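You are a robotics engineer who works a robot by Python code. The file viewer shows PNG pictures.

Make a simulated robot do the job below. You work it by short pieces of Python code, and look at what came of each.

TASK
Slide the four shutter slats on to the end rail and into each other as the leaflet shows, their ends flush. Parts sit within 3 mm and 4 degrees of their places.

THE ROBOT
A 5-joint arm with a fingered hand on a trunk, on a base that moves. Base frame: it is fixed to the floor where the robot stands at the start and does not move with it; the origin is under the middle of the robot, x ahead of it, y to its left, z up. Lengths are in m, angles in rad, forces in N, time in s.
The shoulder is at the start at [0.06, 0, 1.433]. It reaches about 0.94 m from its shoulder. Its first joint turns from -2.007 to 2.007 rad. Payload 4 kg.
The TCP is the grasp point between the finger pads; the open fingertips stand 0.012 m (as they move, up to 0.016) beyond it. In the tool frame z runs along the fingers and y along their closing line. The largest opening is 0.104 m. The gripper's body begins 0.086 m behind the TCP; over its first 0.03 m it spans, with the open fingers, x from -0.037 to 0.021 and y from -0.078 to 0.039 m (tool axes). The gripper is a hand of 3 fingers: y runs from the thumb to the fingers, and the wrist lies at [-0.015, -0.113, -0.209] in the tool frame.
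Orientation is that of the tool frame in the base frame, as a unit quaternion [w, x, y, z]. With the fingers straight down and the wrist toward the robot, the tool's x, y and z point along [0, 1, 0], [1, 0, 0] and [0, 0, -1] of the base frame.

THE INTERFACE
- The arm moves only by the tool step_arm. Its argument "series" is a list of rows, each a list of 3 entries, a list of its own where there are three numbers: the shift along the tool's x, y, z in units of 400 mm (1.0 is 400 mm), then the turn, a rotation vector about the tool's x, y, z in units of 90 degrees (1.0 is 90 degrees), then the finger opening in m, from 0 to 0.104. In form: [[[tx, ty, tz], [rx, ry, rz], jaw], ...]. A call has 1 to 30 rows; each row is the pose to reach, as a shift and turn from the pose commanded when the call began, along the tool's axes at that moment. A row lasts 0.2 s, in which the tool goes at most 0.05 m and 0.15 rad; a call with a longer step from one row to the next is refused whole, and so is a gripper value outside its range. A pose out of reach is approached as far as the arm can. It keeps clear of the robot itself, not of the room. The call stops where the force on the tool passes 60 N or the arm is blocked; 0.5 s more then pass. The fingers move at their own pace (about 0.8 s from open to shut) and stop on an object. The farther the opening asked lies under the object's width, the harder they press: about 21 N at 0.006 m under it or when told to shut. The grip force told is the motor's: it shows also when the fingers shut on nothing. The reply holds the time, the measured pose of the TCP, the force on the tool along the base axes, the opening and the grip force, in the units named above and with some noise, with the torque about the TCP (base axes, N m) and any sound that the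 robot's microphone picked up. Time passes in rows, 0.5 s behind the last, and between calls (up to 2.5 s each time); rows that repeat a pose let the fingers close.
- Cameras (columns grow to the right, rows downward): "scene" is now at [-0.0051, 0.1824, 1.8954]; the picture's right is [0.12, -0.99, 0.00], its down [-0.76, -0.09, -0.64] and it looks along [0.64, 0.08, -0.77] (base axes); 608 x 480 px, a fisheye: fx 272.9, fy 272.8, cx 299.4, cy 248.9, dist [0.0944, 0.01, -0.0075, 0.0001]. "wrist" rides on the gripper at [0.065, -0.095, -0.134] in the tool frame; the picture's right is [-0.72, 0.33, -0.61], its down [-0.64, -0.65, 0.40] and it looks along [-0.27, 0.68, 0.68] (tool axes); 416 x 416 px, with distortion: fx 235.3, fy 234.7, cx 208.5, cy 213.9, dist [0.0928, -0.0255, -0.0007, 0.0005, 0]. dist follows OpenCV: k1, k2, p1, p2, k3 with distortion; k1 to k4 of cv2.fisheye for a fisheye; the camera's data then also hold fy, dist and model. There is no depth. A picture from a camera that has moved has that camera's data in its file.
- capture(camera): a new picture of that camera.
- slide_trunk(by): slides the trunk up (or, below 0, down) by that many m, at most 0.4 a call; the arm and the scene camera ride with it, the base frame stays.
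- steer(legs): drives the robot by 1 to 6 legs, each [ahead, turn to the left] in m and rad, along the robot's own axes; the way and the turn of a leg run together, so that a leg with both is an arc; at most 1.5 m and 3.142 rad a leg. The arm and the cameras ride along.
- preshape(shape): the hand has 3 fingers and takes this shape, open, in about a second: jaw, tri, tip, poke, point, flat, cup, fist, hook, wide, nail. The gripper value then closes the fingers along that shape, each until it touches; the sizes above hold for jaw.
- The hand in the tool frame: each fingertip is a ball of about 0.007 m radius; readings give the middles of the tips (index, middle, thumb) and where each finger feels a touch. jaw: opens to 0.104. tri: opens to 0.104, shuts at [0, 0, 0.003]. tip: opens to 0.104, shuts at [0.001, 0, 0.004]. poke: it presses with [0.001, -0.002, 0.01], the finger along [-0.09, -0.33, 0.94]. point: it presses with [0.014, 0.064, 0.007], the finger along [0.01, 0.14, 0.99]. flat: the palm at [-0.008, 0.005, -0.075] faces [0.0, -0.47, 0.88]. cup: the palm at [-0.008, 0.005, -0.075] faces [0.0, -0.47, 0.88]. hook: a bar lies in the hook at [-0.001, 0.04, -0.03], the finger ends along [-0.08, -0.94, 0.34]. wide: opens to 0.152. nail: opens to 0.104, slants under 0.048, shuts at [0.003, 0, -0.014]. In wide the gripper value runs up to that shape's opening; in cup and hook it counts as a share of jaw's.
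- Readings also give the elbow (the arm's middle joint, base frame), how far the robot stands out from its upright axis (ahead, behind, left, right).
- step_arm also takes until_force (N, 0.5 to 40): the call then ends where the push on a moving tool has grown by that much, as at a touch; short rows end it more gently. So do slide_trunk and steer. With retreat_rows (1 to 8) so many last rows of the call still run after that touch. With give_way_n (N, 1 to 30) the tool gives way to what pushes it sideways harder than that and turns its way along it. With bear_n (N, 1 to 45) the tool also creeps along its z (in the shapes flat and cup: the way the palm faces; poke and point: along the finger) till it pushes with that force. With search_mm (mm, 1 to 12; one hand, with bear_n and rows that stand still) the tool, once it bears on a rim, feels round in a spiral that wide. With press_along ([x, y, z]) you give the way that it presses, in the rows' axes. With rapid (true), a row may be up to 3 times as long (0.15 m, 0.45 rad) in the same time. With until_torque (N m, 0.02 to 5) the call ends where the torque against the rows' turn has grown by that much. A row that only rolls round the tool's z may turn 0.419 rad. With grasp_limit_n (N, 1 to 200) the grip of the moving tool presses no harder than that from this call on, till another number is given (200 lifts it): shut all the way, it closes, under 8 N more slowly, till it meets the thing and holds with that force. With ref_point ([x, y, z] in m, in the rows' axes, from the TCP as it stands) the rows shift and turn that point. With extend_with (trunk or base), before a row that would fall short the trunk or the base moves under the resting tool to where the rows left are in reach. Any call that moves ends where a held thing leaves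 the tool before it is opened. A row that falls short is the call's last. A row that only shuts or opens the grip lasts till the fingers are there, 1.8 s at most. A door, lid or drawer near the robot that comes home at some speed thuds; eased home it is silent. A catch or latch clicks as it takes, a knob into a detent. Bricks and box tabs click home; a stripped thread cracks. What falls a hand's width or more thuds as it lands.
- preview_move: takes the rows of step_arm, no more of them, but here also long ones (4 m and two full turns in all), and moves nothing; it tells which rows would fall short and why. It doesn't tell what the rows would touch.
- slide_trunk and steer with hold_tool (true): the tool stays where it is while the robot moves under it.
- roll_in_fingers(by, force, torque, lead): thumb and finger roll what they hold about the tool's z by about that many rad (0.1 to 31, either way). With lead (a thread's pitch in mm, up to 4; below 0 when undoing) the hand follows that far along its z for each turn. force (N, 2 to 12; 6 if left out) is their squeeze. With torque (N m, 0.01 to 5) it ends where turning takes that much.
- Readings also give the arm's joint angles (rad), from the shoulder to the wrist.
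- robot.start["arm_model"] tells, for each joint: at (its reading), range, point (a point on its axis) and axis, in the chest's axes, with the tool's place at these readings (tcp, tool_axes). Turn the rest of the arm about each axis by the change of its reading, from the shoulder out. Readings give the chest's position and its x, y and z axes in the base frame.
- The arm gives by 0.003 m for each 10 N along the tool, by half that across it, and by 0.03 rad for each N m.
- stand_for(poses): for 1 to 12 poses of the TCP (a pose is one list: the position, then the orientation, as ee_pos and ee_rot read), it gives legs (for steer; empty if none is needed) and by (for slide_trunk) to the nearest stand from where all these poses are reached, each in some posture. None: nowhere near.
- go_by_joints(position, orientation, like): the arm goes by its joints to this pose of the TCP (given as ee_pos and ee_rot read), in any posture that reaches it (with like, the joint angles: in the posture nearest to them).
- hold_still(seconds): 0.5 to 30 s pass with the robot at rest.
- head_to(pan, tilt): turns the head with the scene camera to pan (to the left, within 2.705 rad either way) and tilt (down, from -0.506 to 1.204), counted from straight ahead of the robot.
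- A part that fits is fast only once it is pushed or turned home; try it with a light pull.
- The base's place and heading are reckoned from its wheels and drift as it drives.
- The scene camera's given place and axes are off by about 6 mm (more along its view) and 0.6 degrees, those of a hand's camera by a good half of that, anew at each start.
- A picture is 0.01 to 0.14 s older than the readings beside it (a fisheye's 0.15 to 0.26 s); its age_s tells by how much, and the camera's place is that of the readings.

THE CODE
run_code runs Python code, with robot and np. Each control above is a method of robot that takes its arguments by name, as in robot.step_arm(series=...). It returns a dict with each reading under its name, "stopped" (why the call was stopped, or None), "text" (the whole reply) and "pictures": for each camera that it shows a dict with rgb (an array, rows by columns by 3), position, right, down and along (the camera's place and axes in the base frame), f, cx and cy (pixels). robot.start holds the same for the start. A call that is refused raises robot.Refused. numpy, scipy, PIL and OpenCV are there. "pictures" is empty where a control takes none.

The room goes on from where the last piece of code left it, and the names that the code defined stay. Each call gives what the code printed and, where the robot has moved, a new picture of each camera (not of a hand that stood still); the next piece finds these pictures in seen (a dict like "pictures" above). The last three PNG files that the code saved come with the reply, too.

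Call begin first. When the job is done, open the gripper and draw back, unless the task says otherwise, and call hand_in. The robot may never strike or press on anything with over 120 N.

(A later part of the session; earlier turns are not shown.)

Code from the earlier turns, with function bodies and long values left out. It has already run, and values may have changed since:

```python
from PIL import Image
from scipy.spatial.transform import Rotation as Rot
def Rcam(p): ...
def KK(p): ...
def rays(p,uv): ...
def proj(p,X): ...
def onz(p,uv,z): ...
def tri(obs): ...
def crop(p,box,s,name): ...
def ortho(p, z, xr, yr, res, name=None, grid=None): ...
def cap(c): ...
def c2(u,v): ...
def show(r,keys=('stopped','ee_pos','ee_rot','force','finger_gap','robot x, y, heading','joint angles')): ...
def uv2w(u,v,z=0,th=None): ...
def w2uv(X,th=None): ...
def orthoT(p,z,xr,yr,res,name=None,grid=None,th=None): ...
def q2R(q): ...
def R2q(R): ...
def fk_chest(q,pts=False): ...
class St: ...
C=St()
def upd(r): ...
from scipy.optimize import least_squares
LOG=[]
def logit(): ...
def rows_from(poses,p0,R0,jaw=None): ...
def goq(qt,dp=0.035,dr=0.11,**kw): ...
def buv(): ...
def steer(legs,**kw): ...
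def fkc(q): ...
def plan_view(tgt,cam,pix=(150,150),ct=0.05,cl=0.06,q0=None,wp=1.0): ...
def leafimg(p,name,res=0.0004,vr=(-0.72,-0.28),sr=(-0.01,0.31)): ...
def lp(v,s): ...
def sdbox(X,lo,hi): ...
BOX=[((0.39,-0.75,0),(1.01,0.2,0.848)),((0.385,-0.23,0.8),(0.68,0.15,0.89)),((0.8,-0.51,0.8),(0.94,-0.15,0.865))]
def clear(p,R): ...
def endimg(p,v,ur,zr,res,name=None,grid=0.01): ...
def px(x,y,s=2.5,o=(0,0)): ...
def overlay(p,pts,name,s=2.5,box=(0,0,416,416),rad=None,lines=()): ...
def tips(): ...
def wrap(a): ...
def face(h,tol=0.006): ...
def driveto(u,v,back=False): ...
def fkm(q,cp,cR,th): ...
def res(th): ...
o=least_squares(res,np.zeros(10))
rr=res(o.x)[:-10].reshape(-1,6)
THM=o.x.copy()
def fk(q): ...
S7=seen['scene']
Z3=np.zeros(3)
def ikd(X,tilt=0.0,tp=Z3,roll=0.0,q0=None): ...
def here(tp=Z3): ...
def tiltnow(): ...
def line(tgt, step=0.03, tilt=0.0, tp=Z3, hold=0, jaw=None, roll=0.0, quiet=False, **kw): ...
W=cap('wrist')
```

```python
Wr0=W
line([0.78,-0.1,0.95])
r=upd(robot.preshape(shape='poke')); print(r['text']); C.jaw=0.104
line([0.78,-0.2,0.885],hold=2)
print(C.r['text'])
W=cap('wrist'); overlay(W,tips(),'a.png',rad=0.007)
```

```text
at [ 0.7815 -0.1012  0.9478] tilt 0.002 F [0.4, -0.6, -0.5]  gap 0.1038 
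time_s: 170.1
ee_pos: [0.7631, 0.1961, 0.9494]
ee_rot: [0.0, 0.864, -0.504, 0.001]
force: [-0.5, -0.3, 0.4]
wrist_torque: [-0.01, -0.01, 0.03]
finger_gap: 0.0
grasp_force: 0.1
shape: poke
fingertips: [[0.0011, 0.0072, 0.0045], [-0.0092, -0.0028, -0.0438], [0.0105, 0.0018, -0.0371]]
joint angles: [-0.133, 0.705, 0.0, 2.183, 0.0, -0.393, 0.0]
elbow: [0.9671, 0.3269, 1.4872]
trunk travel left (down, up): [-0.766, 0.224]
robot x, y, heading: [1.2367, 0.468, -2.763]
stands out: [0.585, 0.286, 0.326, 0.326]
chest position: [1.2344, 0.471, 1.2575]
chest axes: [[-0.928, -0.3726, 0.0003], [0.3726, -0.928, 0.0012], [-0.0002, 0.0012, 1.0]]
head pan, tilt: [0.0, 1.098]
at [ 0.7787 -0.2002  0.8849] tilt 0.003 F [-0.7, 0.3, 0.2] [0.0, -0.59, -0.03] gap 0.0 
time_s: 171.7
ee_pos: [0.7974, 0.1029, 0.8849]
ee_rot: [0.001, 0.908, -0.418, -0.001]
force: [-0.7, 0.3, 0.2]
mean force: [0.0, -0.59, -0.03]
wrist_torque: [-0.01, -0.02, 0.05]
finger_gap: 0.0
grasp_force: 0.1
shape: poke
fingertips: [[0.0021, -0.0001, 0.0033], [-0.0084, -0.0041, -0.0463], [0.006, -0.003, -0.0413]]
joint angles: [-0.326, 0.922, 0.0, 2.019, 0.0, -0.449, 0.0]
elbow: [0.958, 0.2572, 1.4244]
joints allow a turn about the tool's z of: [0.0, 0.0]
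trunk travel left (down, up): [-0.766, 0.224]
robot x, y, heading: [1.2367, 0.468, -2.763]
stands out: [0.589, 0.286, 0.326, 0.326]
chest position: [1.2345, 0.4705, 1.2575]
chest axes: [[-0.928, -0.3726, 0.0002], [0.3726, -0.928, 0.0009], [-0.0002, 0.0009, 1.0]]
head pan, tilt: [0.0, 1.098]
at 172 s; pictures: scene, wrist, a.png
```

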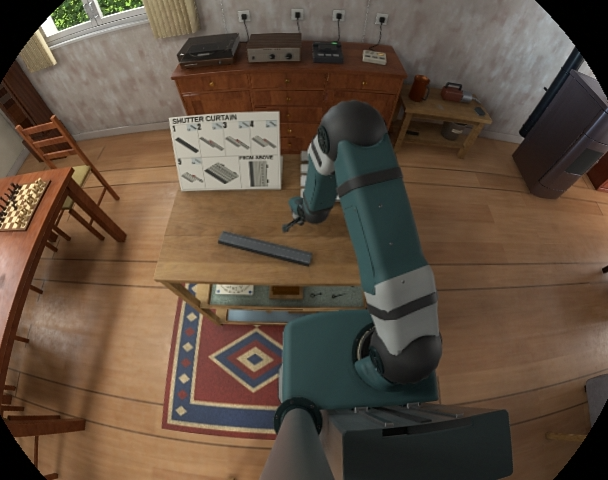

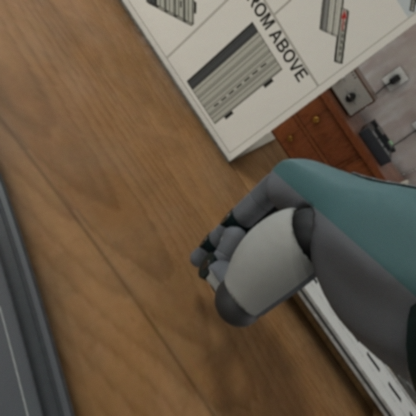

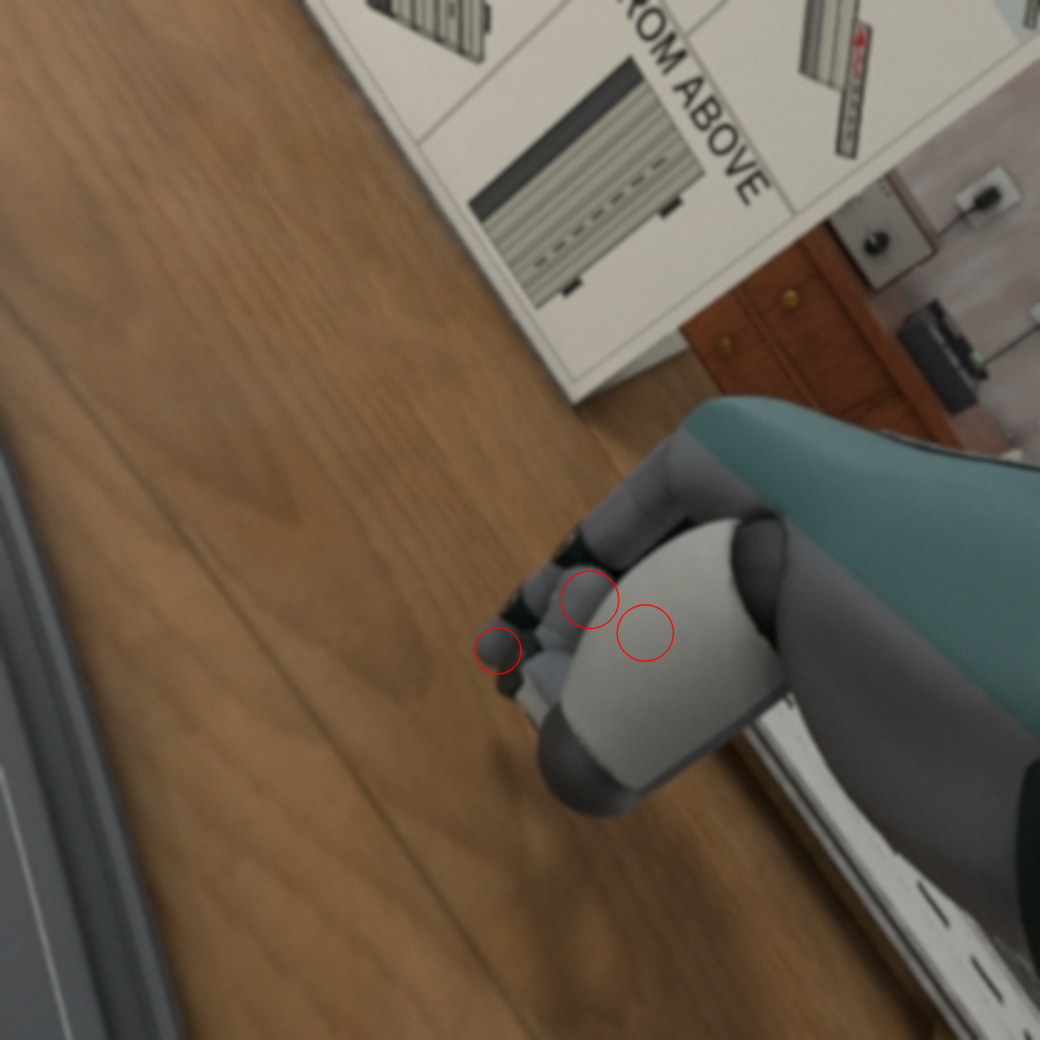

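```python
TP=np.array([0.0021,-0.0001,0.0033])
def touch(zmin,f=2.5,step=0.002,tp=None):
    tp=TP if tp is None else tp
    h=here(tp); r=line([h[0],h[1],zmin],step=step,tp=tp,until_force=f,tilt=tiltnow())
    r=upd(robot.hold_still(seconds=0.6)); print('  rest: tip',here(np.array(r['fingertips'][0])),'meanF',r['mean force'],[ (k,r[k]) for k in r if 'touch' in k or 'feel' in k]); return r
r=touch(0.845); print(r['text'])
h=here(TP); line([h[0],h[1],h[2]+0.03],tp=TP)
```

```text
at [ 0.779  -0.2024  0.8481] tilt 0.003 F [0.0, -0.6, 0.6]  gap 0.0 stopped in row 19: the force on the tool changed by as much as was asked; the commanded pose now lies on the row's line, as far along as the tool got
  rest: tip [ 0.7797 -0.2028  0.8484] meanF [-0.09, 0.02, -0.03] []
time_s: 176.7
ee_pos: [0.7971, 0.1024, 0.8515]
ee_rot: [0.001, 0.908, -0.419, -0.001]
force: [-0.3, 0.1, -0.3]
mean force: [-0.09, 0.02, -0.03]
wrist_torque: [0.02, 0.0, 0.04]
finger_gap: 0.0
grasp_force: 0.0
shape: poke
fingertips: [[0.0026, -0.0007, 0.0031], [-0.0084, -0.0041, -0.0463], [0.006, -0.003, -0.0413]]
joint angles: [-0.325, 1.019, 0.0, 1.965, 0.0, -0.49, -0.002]
elbow: [0.9447, 0.247, 1.3993]
trunk travel left (down, up): [-0.766, 0.224]
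robot x, y, heading: [1.2367, 0.468, -2.763]
stands out: [0.59, 0.286, 0.326, 0.326]
chest position: [1.2344, 0.4708, 1.2575]
chest axes: [[-0.928, -0.3726, 0.0002], [0.3726, -0.928, 0.0011], [-0.0002, 0.0011, 1.0]]
head pan, tilt: [0.0, 1.098]
at [ 0.7774 -0.2021  0.8773] tilt 0.003 F [-0.3, -0.1, -0.6]  gap 0.0
at 178 s; pictures: scene, wrist
```

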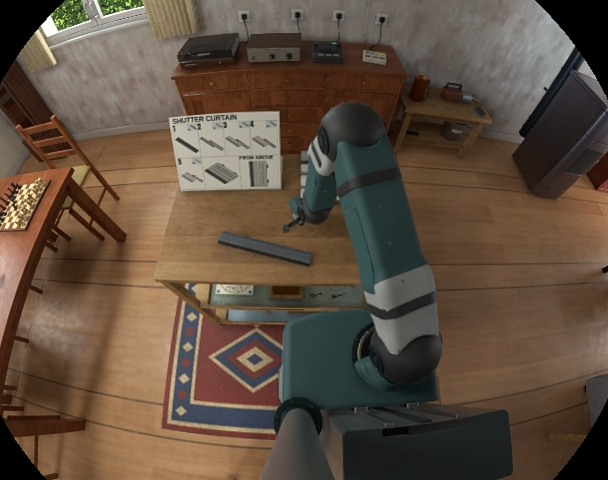

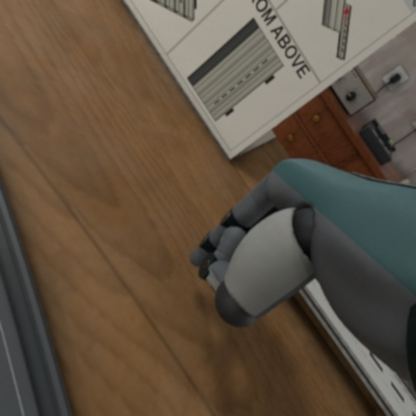

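```python
def rel(d,n=1,hold=2,**kw):
    # pure small shift (u,v,z) of the commanded pose along a feasible path
    X0=C.p.copy(); t0=tiltnow(); qq=ikd(X0,t0,Z3,C.q[4]); P0=fk(qq); D=uv2w(*d); poses=[]
    for i in range(1,n+1):
        qq=ikd(X0+D*i/n,t0,Z3,C.q[4],qq); poses.append(fk(qq))
    r=upd(robot.step_arm(series=rows_from(poses+[poses[-1]]*hold,*P0),**kw)); logit(); return r
def Fuv(r=None):
    r=C.r if r is None else r
    return w2uv(np.array(r.get('mean force',r['force']))).round(2)
def touches(r=None):
    r=C.r if r is None else r
    return [l for l in r['text'].split('\n') if 'touch' in l or 'sound' in l or 'hear' in l]
line([0.779,-0.202,0.852],tp=TP,step=0.01)
for i in range(8):
    r=rel([0,0,-0.001],hold=3); print(here(TP),Fuv(),r['fingertips'][0],touches())
    if Fuv()[2]>5: break
r=rel([0,0,0.03],n=3)
```

```text
at [ 0.7807 -0.2012  0.8515] tilt -0.003 F [0.3, -1.3, 0.0]  gap 0.0 
[ 0.781  -0.2019  0.8512] [ 0.23 -0.18  0.26] [0.0026, -0.0007, 0.0031] []
[ 0.7806 -0.2026  0.8513] [ 0.1  -0.05  0.17] [0.0026, -0.0007, 0.0031] []
[ 0.7809 -0.2019  0.8491] [ 0.01 -0.18 -0.13] [0.0026, -0.0007, 0.0031] []
[ 0.7808 -0.202   0.8495] [-0.01 -0.25 -0.27] [0.0026, -0.0007, 0.0031] []
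[ 0.7816 -0.2023  0.8486] [-0.52  0.38  0.8 ] [0.0017, 0.0002, 0.0026] []
[ 0.7819 -0.2023  0.8484] [0.21 1.01 1.94] [0.0017, 0.0002, 0.0026] ['touch: [[0.0052, 0.0031, 0.0108], -, -]']
[ 0.7817 -0.2024  0.8483] [ 0.46 -0.06  5.39] [0.0021, -0.0012, 0.0027] ['touch: [[0.0048, 0.0035, 0.011], -, -]']
at 187 s; pictures: scene, wrist
```

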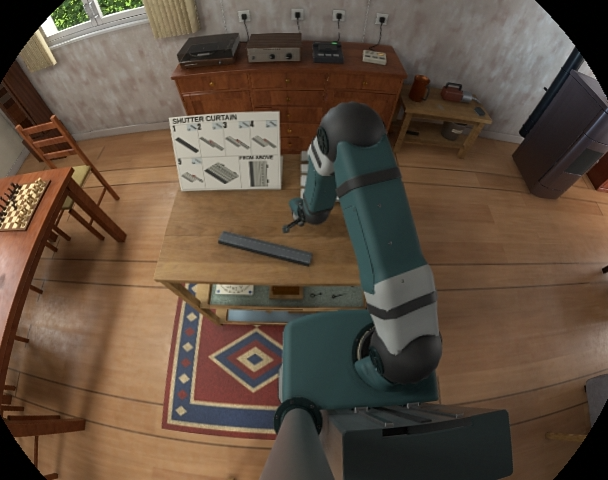

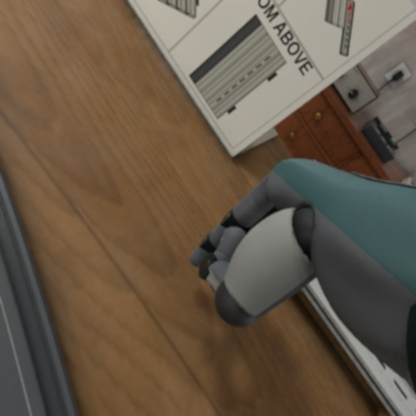

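```python
ZT=0.8413; ZS=ZT+0.0113
line([0.80,-0.3,0.90],tp=TP)
line([0.838,-0.45,0.885],tp=TP,hold=2)
W=cap('wrist'); overlay(W,tips()[:1],'a.png',rad=0.007); orthoT(W,ZS,(0.72,0.98),(-0.6,-0.25),0.0003,'b.png',0.02)
```

```text
at [ 0.7974 -0.2992  0.8997] tilt -0.001 F [-0.7, 0.4, 0.1]  gap 0.0 
at [ 0.8398 -0.4522  0.8849] tilt -0.005 F [0.0, 0.1, 0.2] [0.07, -0.27, 0.19] gap 0.0
at 190 s; pictures: scene, wrist, a.png, b.png
```

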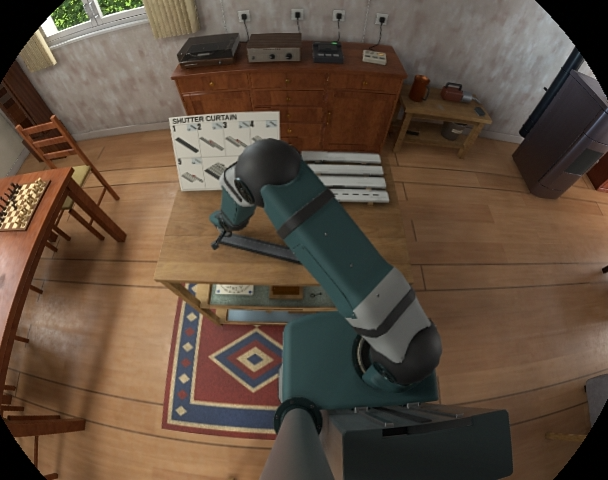

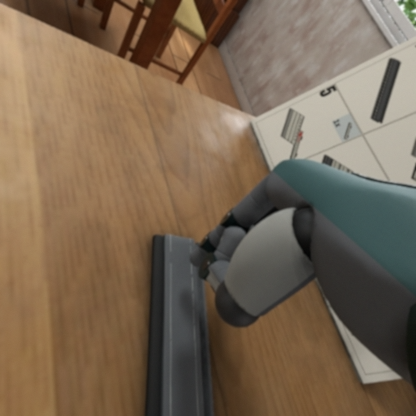

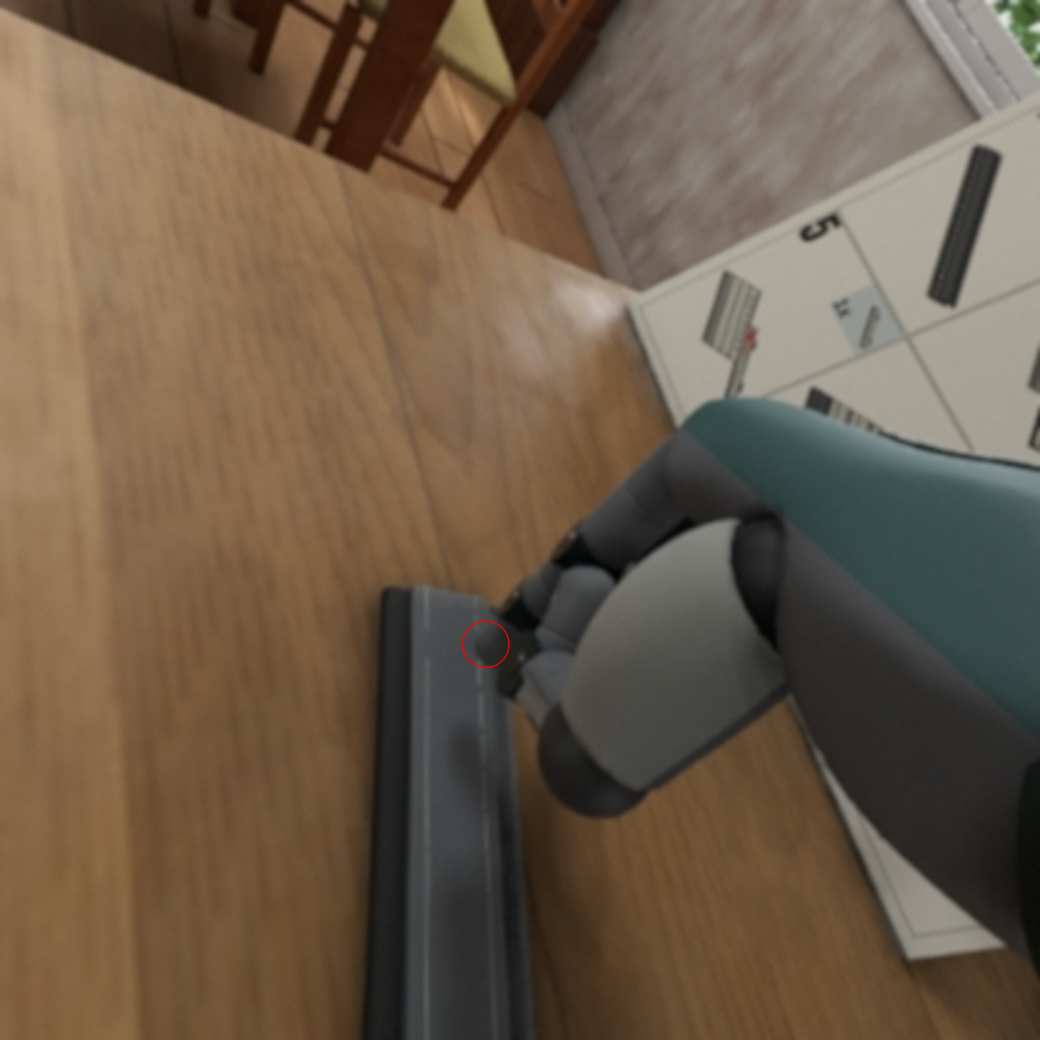

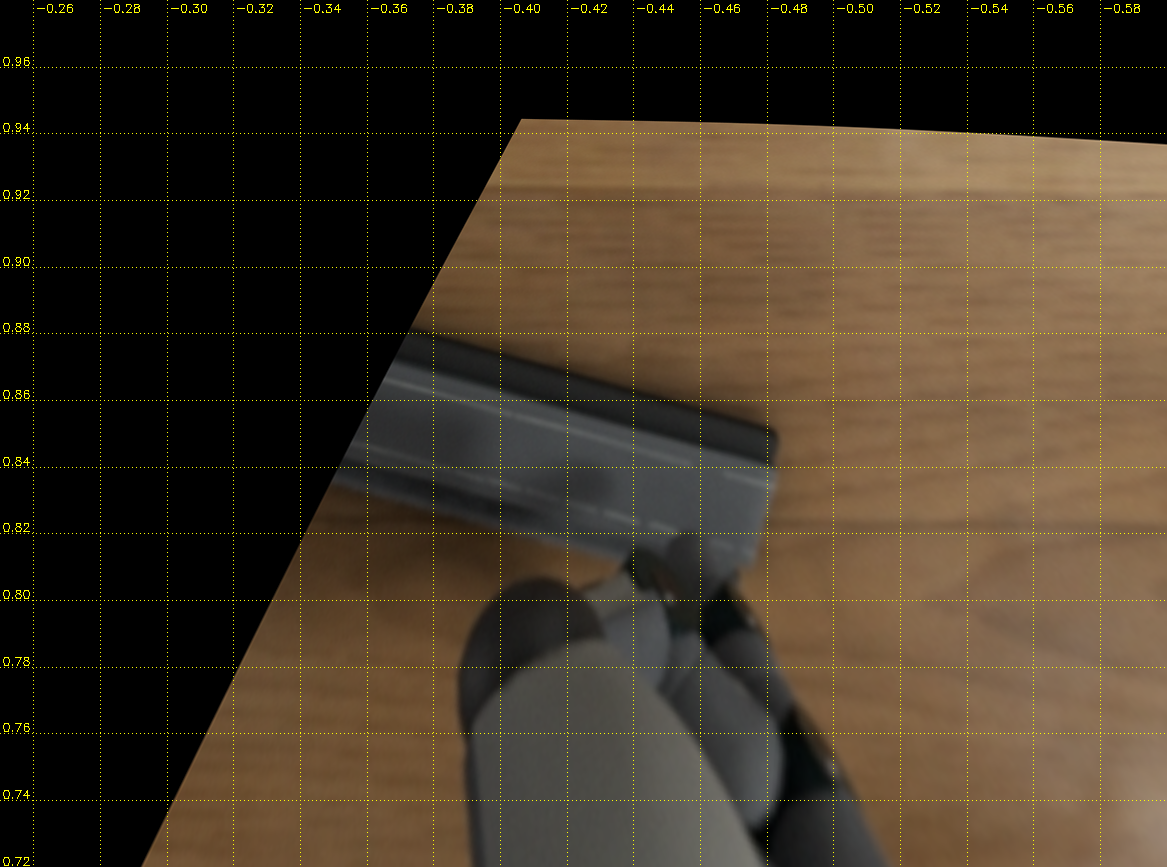

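```python
line([0.833,-0.45,0.868],tp=TP,step=0.01)
r=touch(0.855,f=3.0); print(r['fingertips'][0])
h=here(TP)
r=line([h[0]+0.02,h[1]-0.013,h[2]],tp=TP,step=0.004,bear_n=4,press_along=[0,0,1],hold=2); print(r['text'])
W=cap('wrist'); orthoT(W,ZS,(0.72,0.98),(-0.6,-0.25),0.0003,'b.png',0.02)
```

```text
at [ 0.8334 -0.4484  0.8685] tilt 0.002 F [0.0, 0.8, 0.2]  gap 0.0 
at [ 0.8346 -0.4489  0.8639] tilt 0.004 F [0.1, 0.1, 0.1]  gap 0.0 stopped in row 7: the force on the tool changed by as much as was asked; the commanded pose now lies on the row's line, as far along as the tool got
  rest: tip [ 0.8338 -0.4495  0.8649] meanF [0.17, 0.05, 0.24] []
[0.003, 0.0002, 0.0023]
at [ 0.8546 -0.461   0.8602] tilt 0.004 F [-0.6, 0.3, 0.1] [0.04, 0.22, 2.61] gap 0.0 
time_s: 195.8
ee_pos: [0.9627, -0.1104, 0.8635]
ee_rot: [0.002, 0.98, -0.198, 0.001]
force: [-0.6, 0.3, 0.1]
mean force: [0.04, 0.22, 2.61]
wrist_torque: [0.02, 0.01, 0.0]
finger_gap: 0.0
grasp_force: 0.0
shape: poke
fingertips: [[0.0018, 0.0005, 0.0027], [-0.0084, -0.0041, -0.0463], [0.006, -0.003, -0.0413]]
joint angles: [-0.792, 1.077, 0.0, 1.672, 0.0, -0.257, 0.003]
elbow: [1.0583, 0.1554, 1.3781]
joints allow a turn about the tool's z of: [0.0, 0.0]
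trunk travel left (down, up): [-0.766, 0.224]
robot x, y, heading: [1.2367, 0.4681, -2.763]
stands out: [0.515, 0.286, 0.48, 0.326]
chest position: [1.235, 0.4707, 1.257]
chest axes: [[-0.9279, -0.3729, 0.0002], [0.3729, -0.9279, 0.001], [-0.0002, 0.0011, 1.0]]
head pan, tilt: [0.0, 1.098]
at 196 s; pictures: scene, wrist, b.png
```

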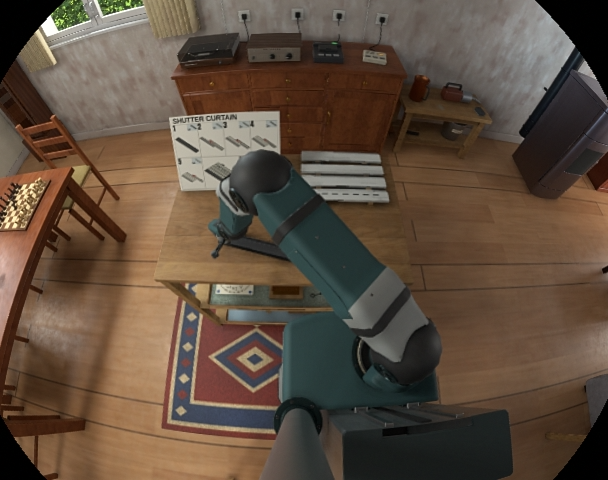

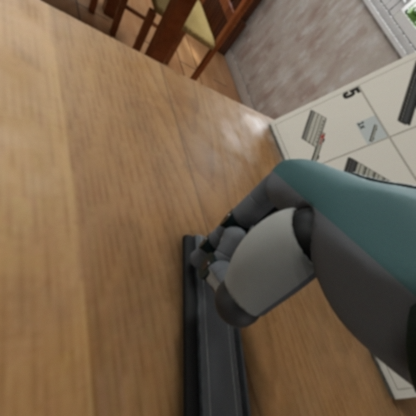

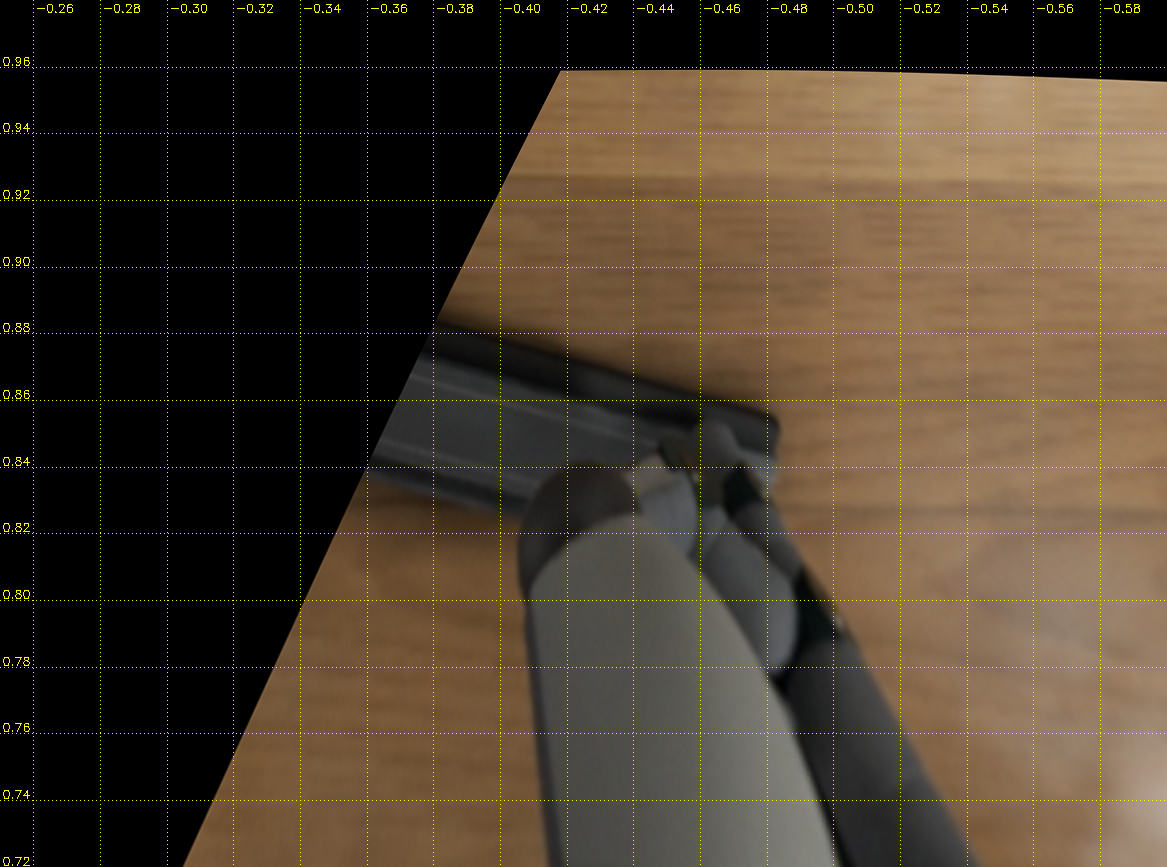

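```python
def press(n=4,rows=6):
    r=upd(robot.step_arm(series=[[[0,0,0],[0,0,0],C.jaw]]*rows,bear_n=n,press_along=[0,0,1])); print('press',here(TP),Fuv(),r['fingertips'][0],touches(),r['stopped'] or ''); return r
rel([0,0,0.008],hold=0)
line([0.835,-0.45,0.866],tp=TP,step=0.01)
press(4)
W=cap('wrist'); o1=orthoT(W,ZS,(0.79,0.92),(-0.56,-0.32),0.0003,None,0.02)
h=here(TP)
r=line([h[0]+0.02,h[1]-0.013,h[2]],tp=TP,step=0.004,bear_n=4,press_along=[0,0,1],hold=2); print(Fuv(),r['fingertips'][0],touches())
robot.hold_still(seconds=0.5)
W=cap('wrist'); o2=orthoT(W,ZS,(0.79,0.92),(-0.56,-0.32),0.0003,None,0.02); Image.fromarray(np.vstack([o1,o2])).save('a.png')
```

```text
at [ 0.8338 -0.4493  0.8651] tilt -0.005 F [-0.3, -0.7, 0.5]  gap 0.0 
press [ 0.8324 -0.4502  0.8586] [-0.66 -0.24  3.86] [0.0023, -0.0017, 0.0021] ['touch: [[0.005, 0.0018, 0.0107], -, -]'] 
at [ 0.8522 -0.4636  0.8599] tilt -0.006 F [-0.3, 0.7, 0.2] [0.07, -0.43, -0.18] gap 0.0 
[-0.09 -0.43 -0.18] [0.0021, -0.0001, 0.0029] []
at 202 s; pictures: scene, wrist, a.png
```

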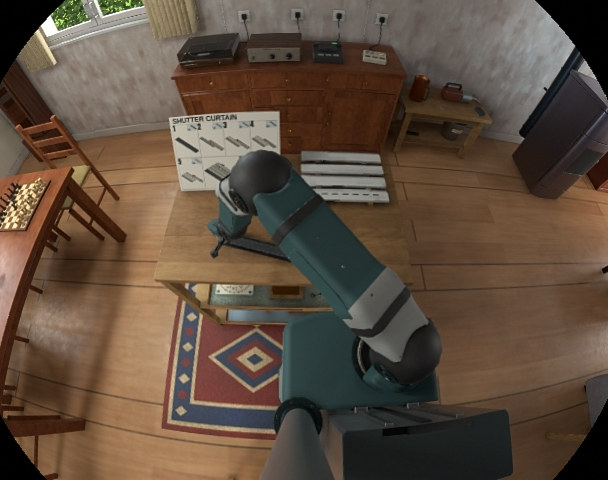

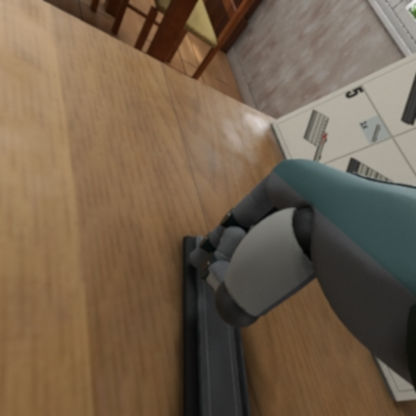

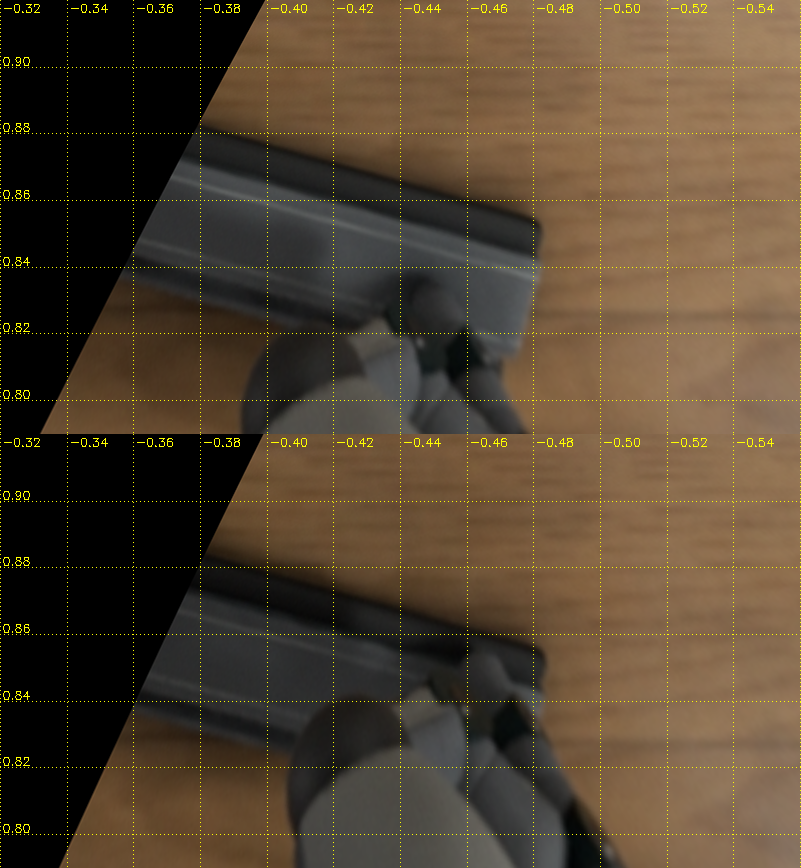

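```python
rel([0,0,0.02],n=2,hold=0)
line([0.785,-0.455,0.88],tp=TP)
line([0.785,-0.455,0.851],tp=TP,step=0.01)
line([0.797,-0.455,0.851],tp=TP,step=0.004,until_force=5)
for i in range(5):
    r=rel([0.003,0,0],hold=3); print(here(TP),Fuv(),r['fingertips'][0],touches())
    if np.linalg.norm(Fuv())>4: break
W=cap('wrist'); o2=orthoT(W,ZS,(0.76,0.92),(-0.56,-0.32),0.0003,'a.png',0.02)
```

```text
at [ 0.7864 -0.4548  0.8793] tilt -0.002 F [0.1, -0.2, -0.5]  gap 0.0 
at [ 0.7854 -0.4532  0.8518] tilt -0.002 F [-0.1, 0.0, 0.0]  gap 0.0 
at [ 0.7963 -0.4559  0.8517] tilt 0.001 F [-0.6, -0.1, 0.3]  gap 0.0 
[ 0.7983 -0.4558  0.8519] [0.21 0.04 0.04] [0.0036, 0.0004, 0.003] []
[ 0.8021 -0.4544  0.8521] [-0.24  0.27  0.35] [0.0022, 0.0006, 0.0036] ['touch: [[0.0055, -0.0017, 0.0069], -, -]']
[ 0.8045 -0.4556  0.8517] [-0.07 -0.15  0.8 ] [0.0022, 0.0006, 0.0036] ['touch: [[0.0049, -0.0022, 0.007], -, -]']
[ 0.8092 -0.4556  0.8518] [-0.35 -0.27  0.43] [0.0024, -0.0005, 0.0027] ['touch: [[0.0059, -0.0019, 0.0077], -, -]']
[ 0.8113 -0.4553  0.8514] [-0.45  0.2   0.65] [0.0024, -0.0005, 0.0027] ['touch: [[0.0061, -0.0027, 0.0075], -, -]']
at 210 s; pictures: scene, wrist, a.png
```

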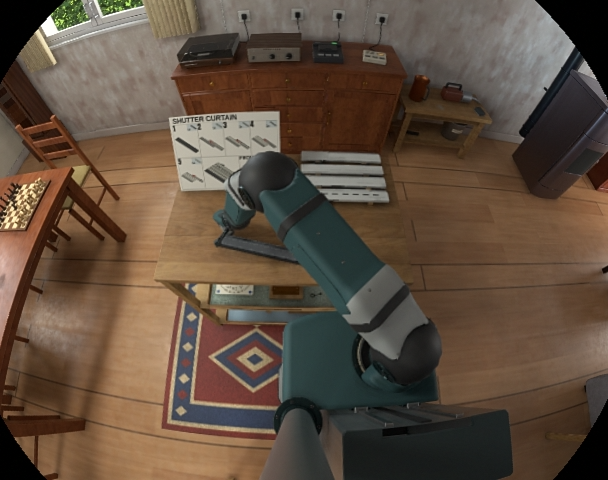

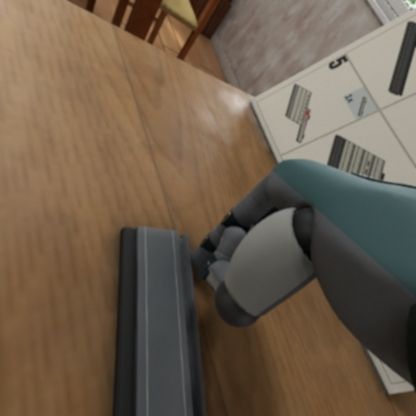

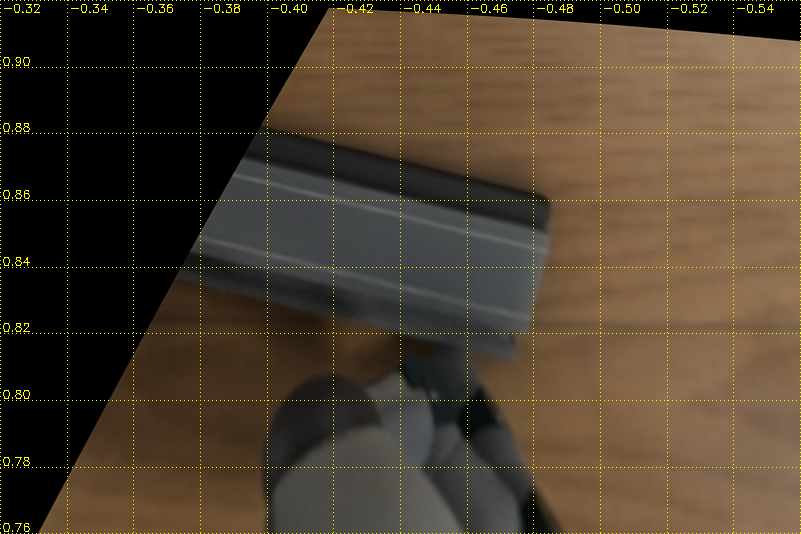

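```python
line([0.885,-0.465,0.851],tp=TP,step=0.006,until_force=6)
print(touches())
rel([-0.01,0,0],hold=0); rel([0,0,0.04],n=2,hold=0)
line([0.86,-0.17,0.90],tp=TP,hold=2)
W=cap('wrist'); orthoT(W,ZS,(0.78,1.0),(-0.45,-0.08),0.0003,'a.png',0.02)
S=cap('scene'); orthoT(S,ZS,(0.55,1.05),(-0.75,0.25),0.001,'b.png',0.05)
```

```text
at [ 0.8854 -0.4652  0.8511] tilt -0.000 F [0.8, 0.2, 0.4]  gap 0.0 
['touch: [[0.0057, -0.0031, 0.0066], -, -]']
at [ 0.8615 -0.1689  0.9008] tilt 0.004 F [-0.2, 0.0, 0.3] [0.02, 0.28, 0.0] gap 0.0
at 219 s; pictures: scene, wrist, a.png, b.png
```

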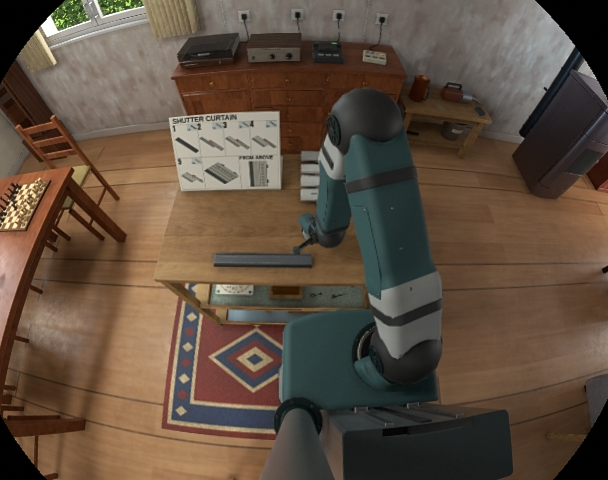

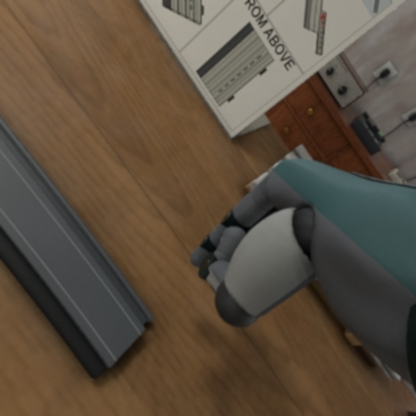

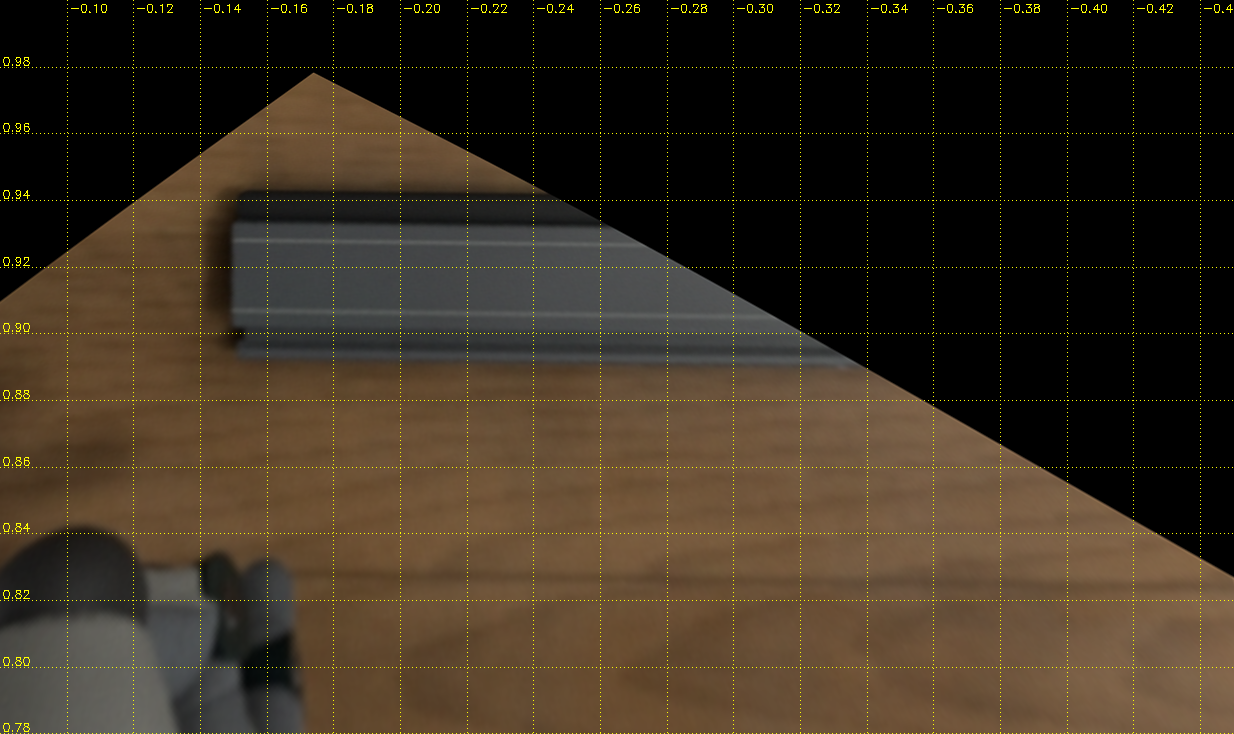

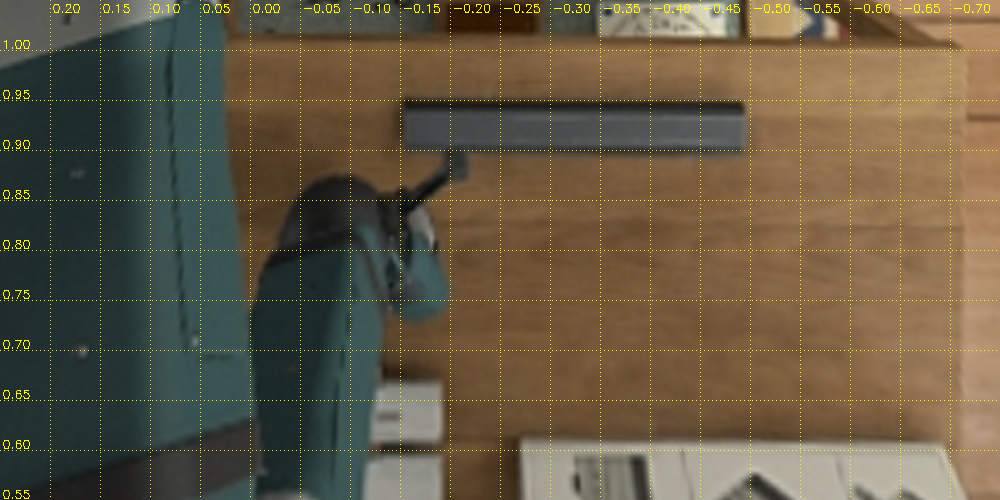

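```python
line([0.917,-0.18,0.868],tp=TP,step=0.02)
press(4)
W=cap('wrist'); o1=orthoT(W,ZS,(0.86,0.96),(-0.3,-0.1),0.0003,None,0.02)
for i in range(4):
    r=rel([0,-0.005,0],n=2,hold=2); print(here(TP),Fuv(),r['fingertips'][0],touches())
W=cap('wrist'); o2=orthoT(W,ZS,(0.86,0.96),(-0.3,-0.1),0.0003,None,0.02); Image.fromarray(np.vstack([o1,o2])).save('a.png')
```

```text
at [ 0.918  -0.1795  0.8668] tilt -0.004 F [0.4, 0.7, -0.2]  gap 0.0 
press [ 0.918  -0.1809  0.8588] [-0.32 -0.15 -0.06] [0.0024, -0.0005, 0.0027] ['touch: [[0.0044, 0.0038, 0.0109], -, -]'] 
[ 0.9182 -0.1836  0.8607] [0.27 0.01 0.12] [0.0024, -0.0005, 0.0027] []
[ 0.9169 -0.1898  0.8599] [-0.24 -0.08  0.25] [0.0025, -0.0008, 0.0033] ['touch: [[0.006, 0.004, 0.0109], -, -]']
[ 0.9177 -0.1952  0.8604] [-0.22 -0.13 -0.18] [0.0032, -0.0013, 0.0038] []
[ 0.9163 -0.2002  0.8595] [ 0.1  -0.01 -0.04] [0.0016, 0.0013, 0.003] []
at 226 s; pictures: scene, wrist, a.png
```

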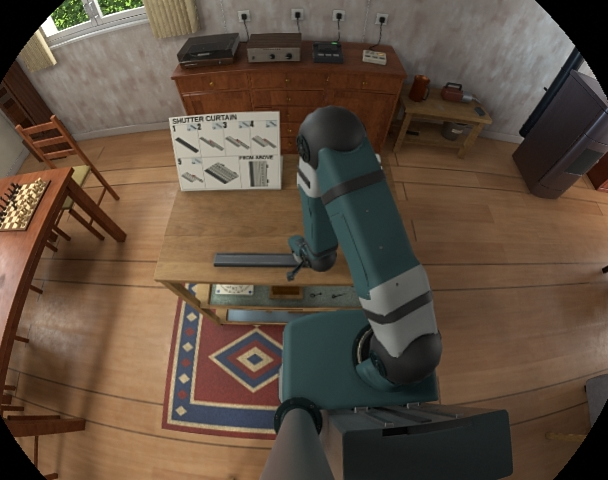

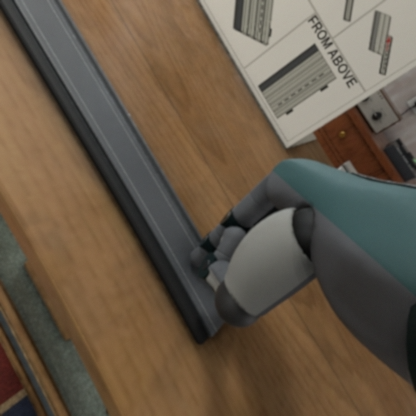

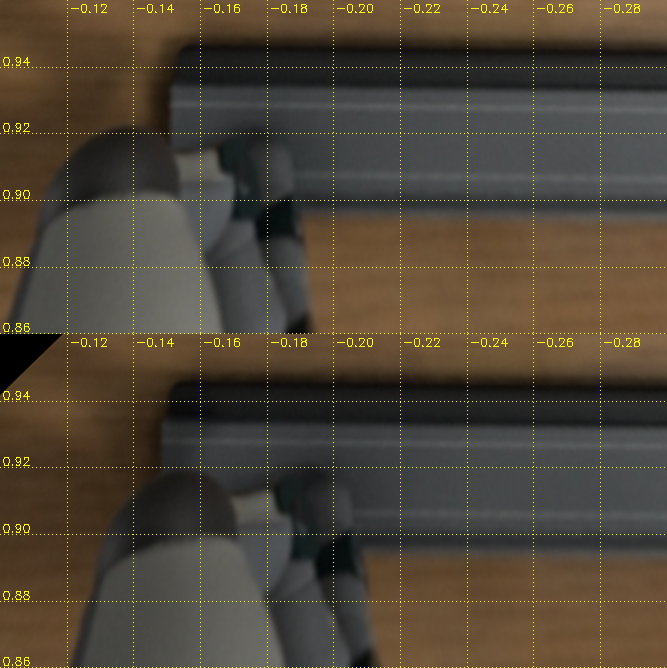

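```python
def press(n=4,maxs=12):
    for i in range(maxs):
        f=Fuv()[2] if 'mean force' in C.r else 0
        if f>=n-0.7 and i>0: break
        r=rel([0,0,-0.001 if (f<0.8 or n-f>2.5) else -0.0005],hold=3)
    print('press',here(TP),Fuv(),C.r['fingertips'][0],touches())
press(4)
W=cap('wrist'); o1=orthoT(W,ZS,(0.86,0.96),(-0.3,-0.1),0.0003,None,0.02)
for i in range(4):
    r=rel([0,-0.005,0],n=2,hold=2); print(here(TP),Fuv(),r['fingertips'][0],touches())
W=cap('wrist'); o2=orthoT(W,ZS,(0.86,0.96),(-0.3,-0.1),0.0003,None,0.02); Image.fromarray(np.vstack([o1,o2])).save('a.png')
```

```text
press [ 0.9168 -0.2004  0.859 ] [-0.68  0.03  3.47] [0.0018, -0.0004, 0.0027] ['touch: [[0.0052, 0.0027, 0.011], -, -]']
[ 0.9184 -0.2047  0.8608] [0.1  1.89 5.12] [0.0018, -0.0004, 0.0027] ['touch: [[0.0053, 0.0038, 0.0108], -, -]']
[ 0.9186 -0.2111  0.8601] [-0.12  1.4   4.57] [0.0022, 0.0019, 0.0028] ['touch: [[0.005, 0.0041, 0.011], -, -]']
[ 0.9187 -0.2144  0.86  ] [-0.05  1.78  6.46] [0.0025, 0.0003, 0.0033] ['touch: [[0.0053, 0.0042, 0.0105], -, -]']
[ 0.9188 -0.2197  0.8593] [0.13 1.32 4.73] [0.0019, 0.0015, 0.0026] ['touch: [[0.0046, 0.0037, 0.0114], -, -]']
at 231 s; pictures: scene, wrist, a.png
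```

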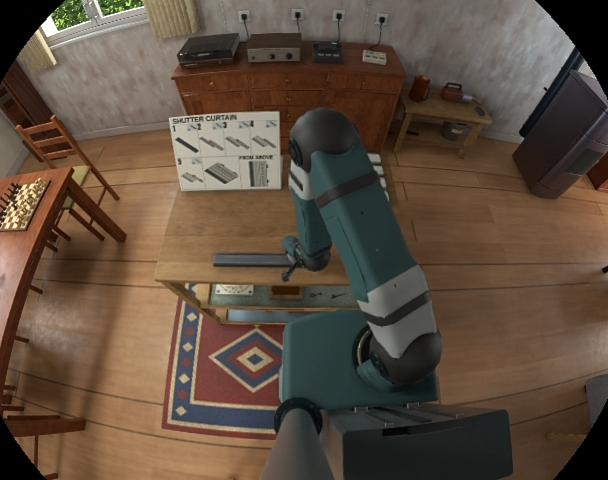

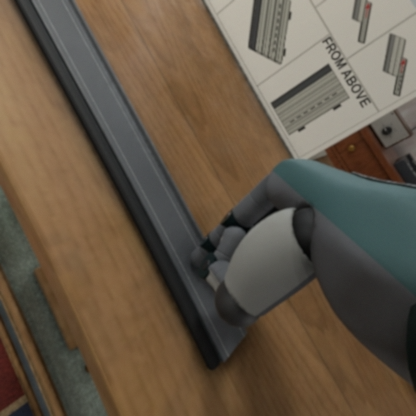

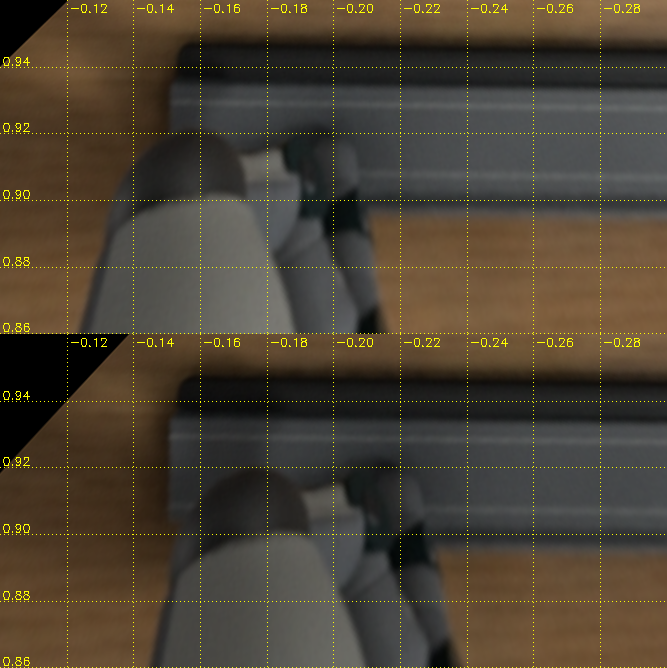

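```python
rel([0,0,0.04],n=2,hold=0)
r=upd(robot.preshape(shape='point')); r=rel([0,0,0],hold=5); print(r['fingertips'])
TPP=np.array([0.0021,-0.0001,0.0030]); TP=np.array(r['fingertips'][0])
line([0.86,-0.17,0.90],tp=TP,hold=2)
W=cap('wrist'); overlay(W,tips()[:1],'a.png',rad=0.007); print(C.q, C.r['fingertips'])
```

```text
[[0.0133, 0.0588, 0.0028], [-0.0103, -0.0072, -0.0577], [0.017, 0.0313, -0.0278]]
at [ 0.861  -0.1692  0.9013] tilt -0.000 F [0.3, 0.3, 0.1] [-0.19, 0.39, 0.2] gap 0.0 
[-0.288  0.792  2.489 -0.782 -0.002] [[0.0133, 0.0588, 0.0028], [-0.0103, -0.0072, -0.0577], [0.017, 0.0313, -0.0278]]
at 237 s; pictures: scene, wrist, a.png
```

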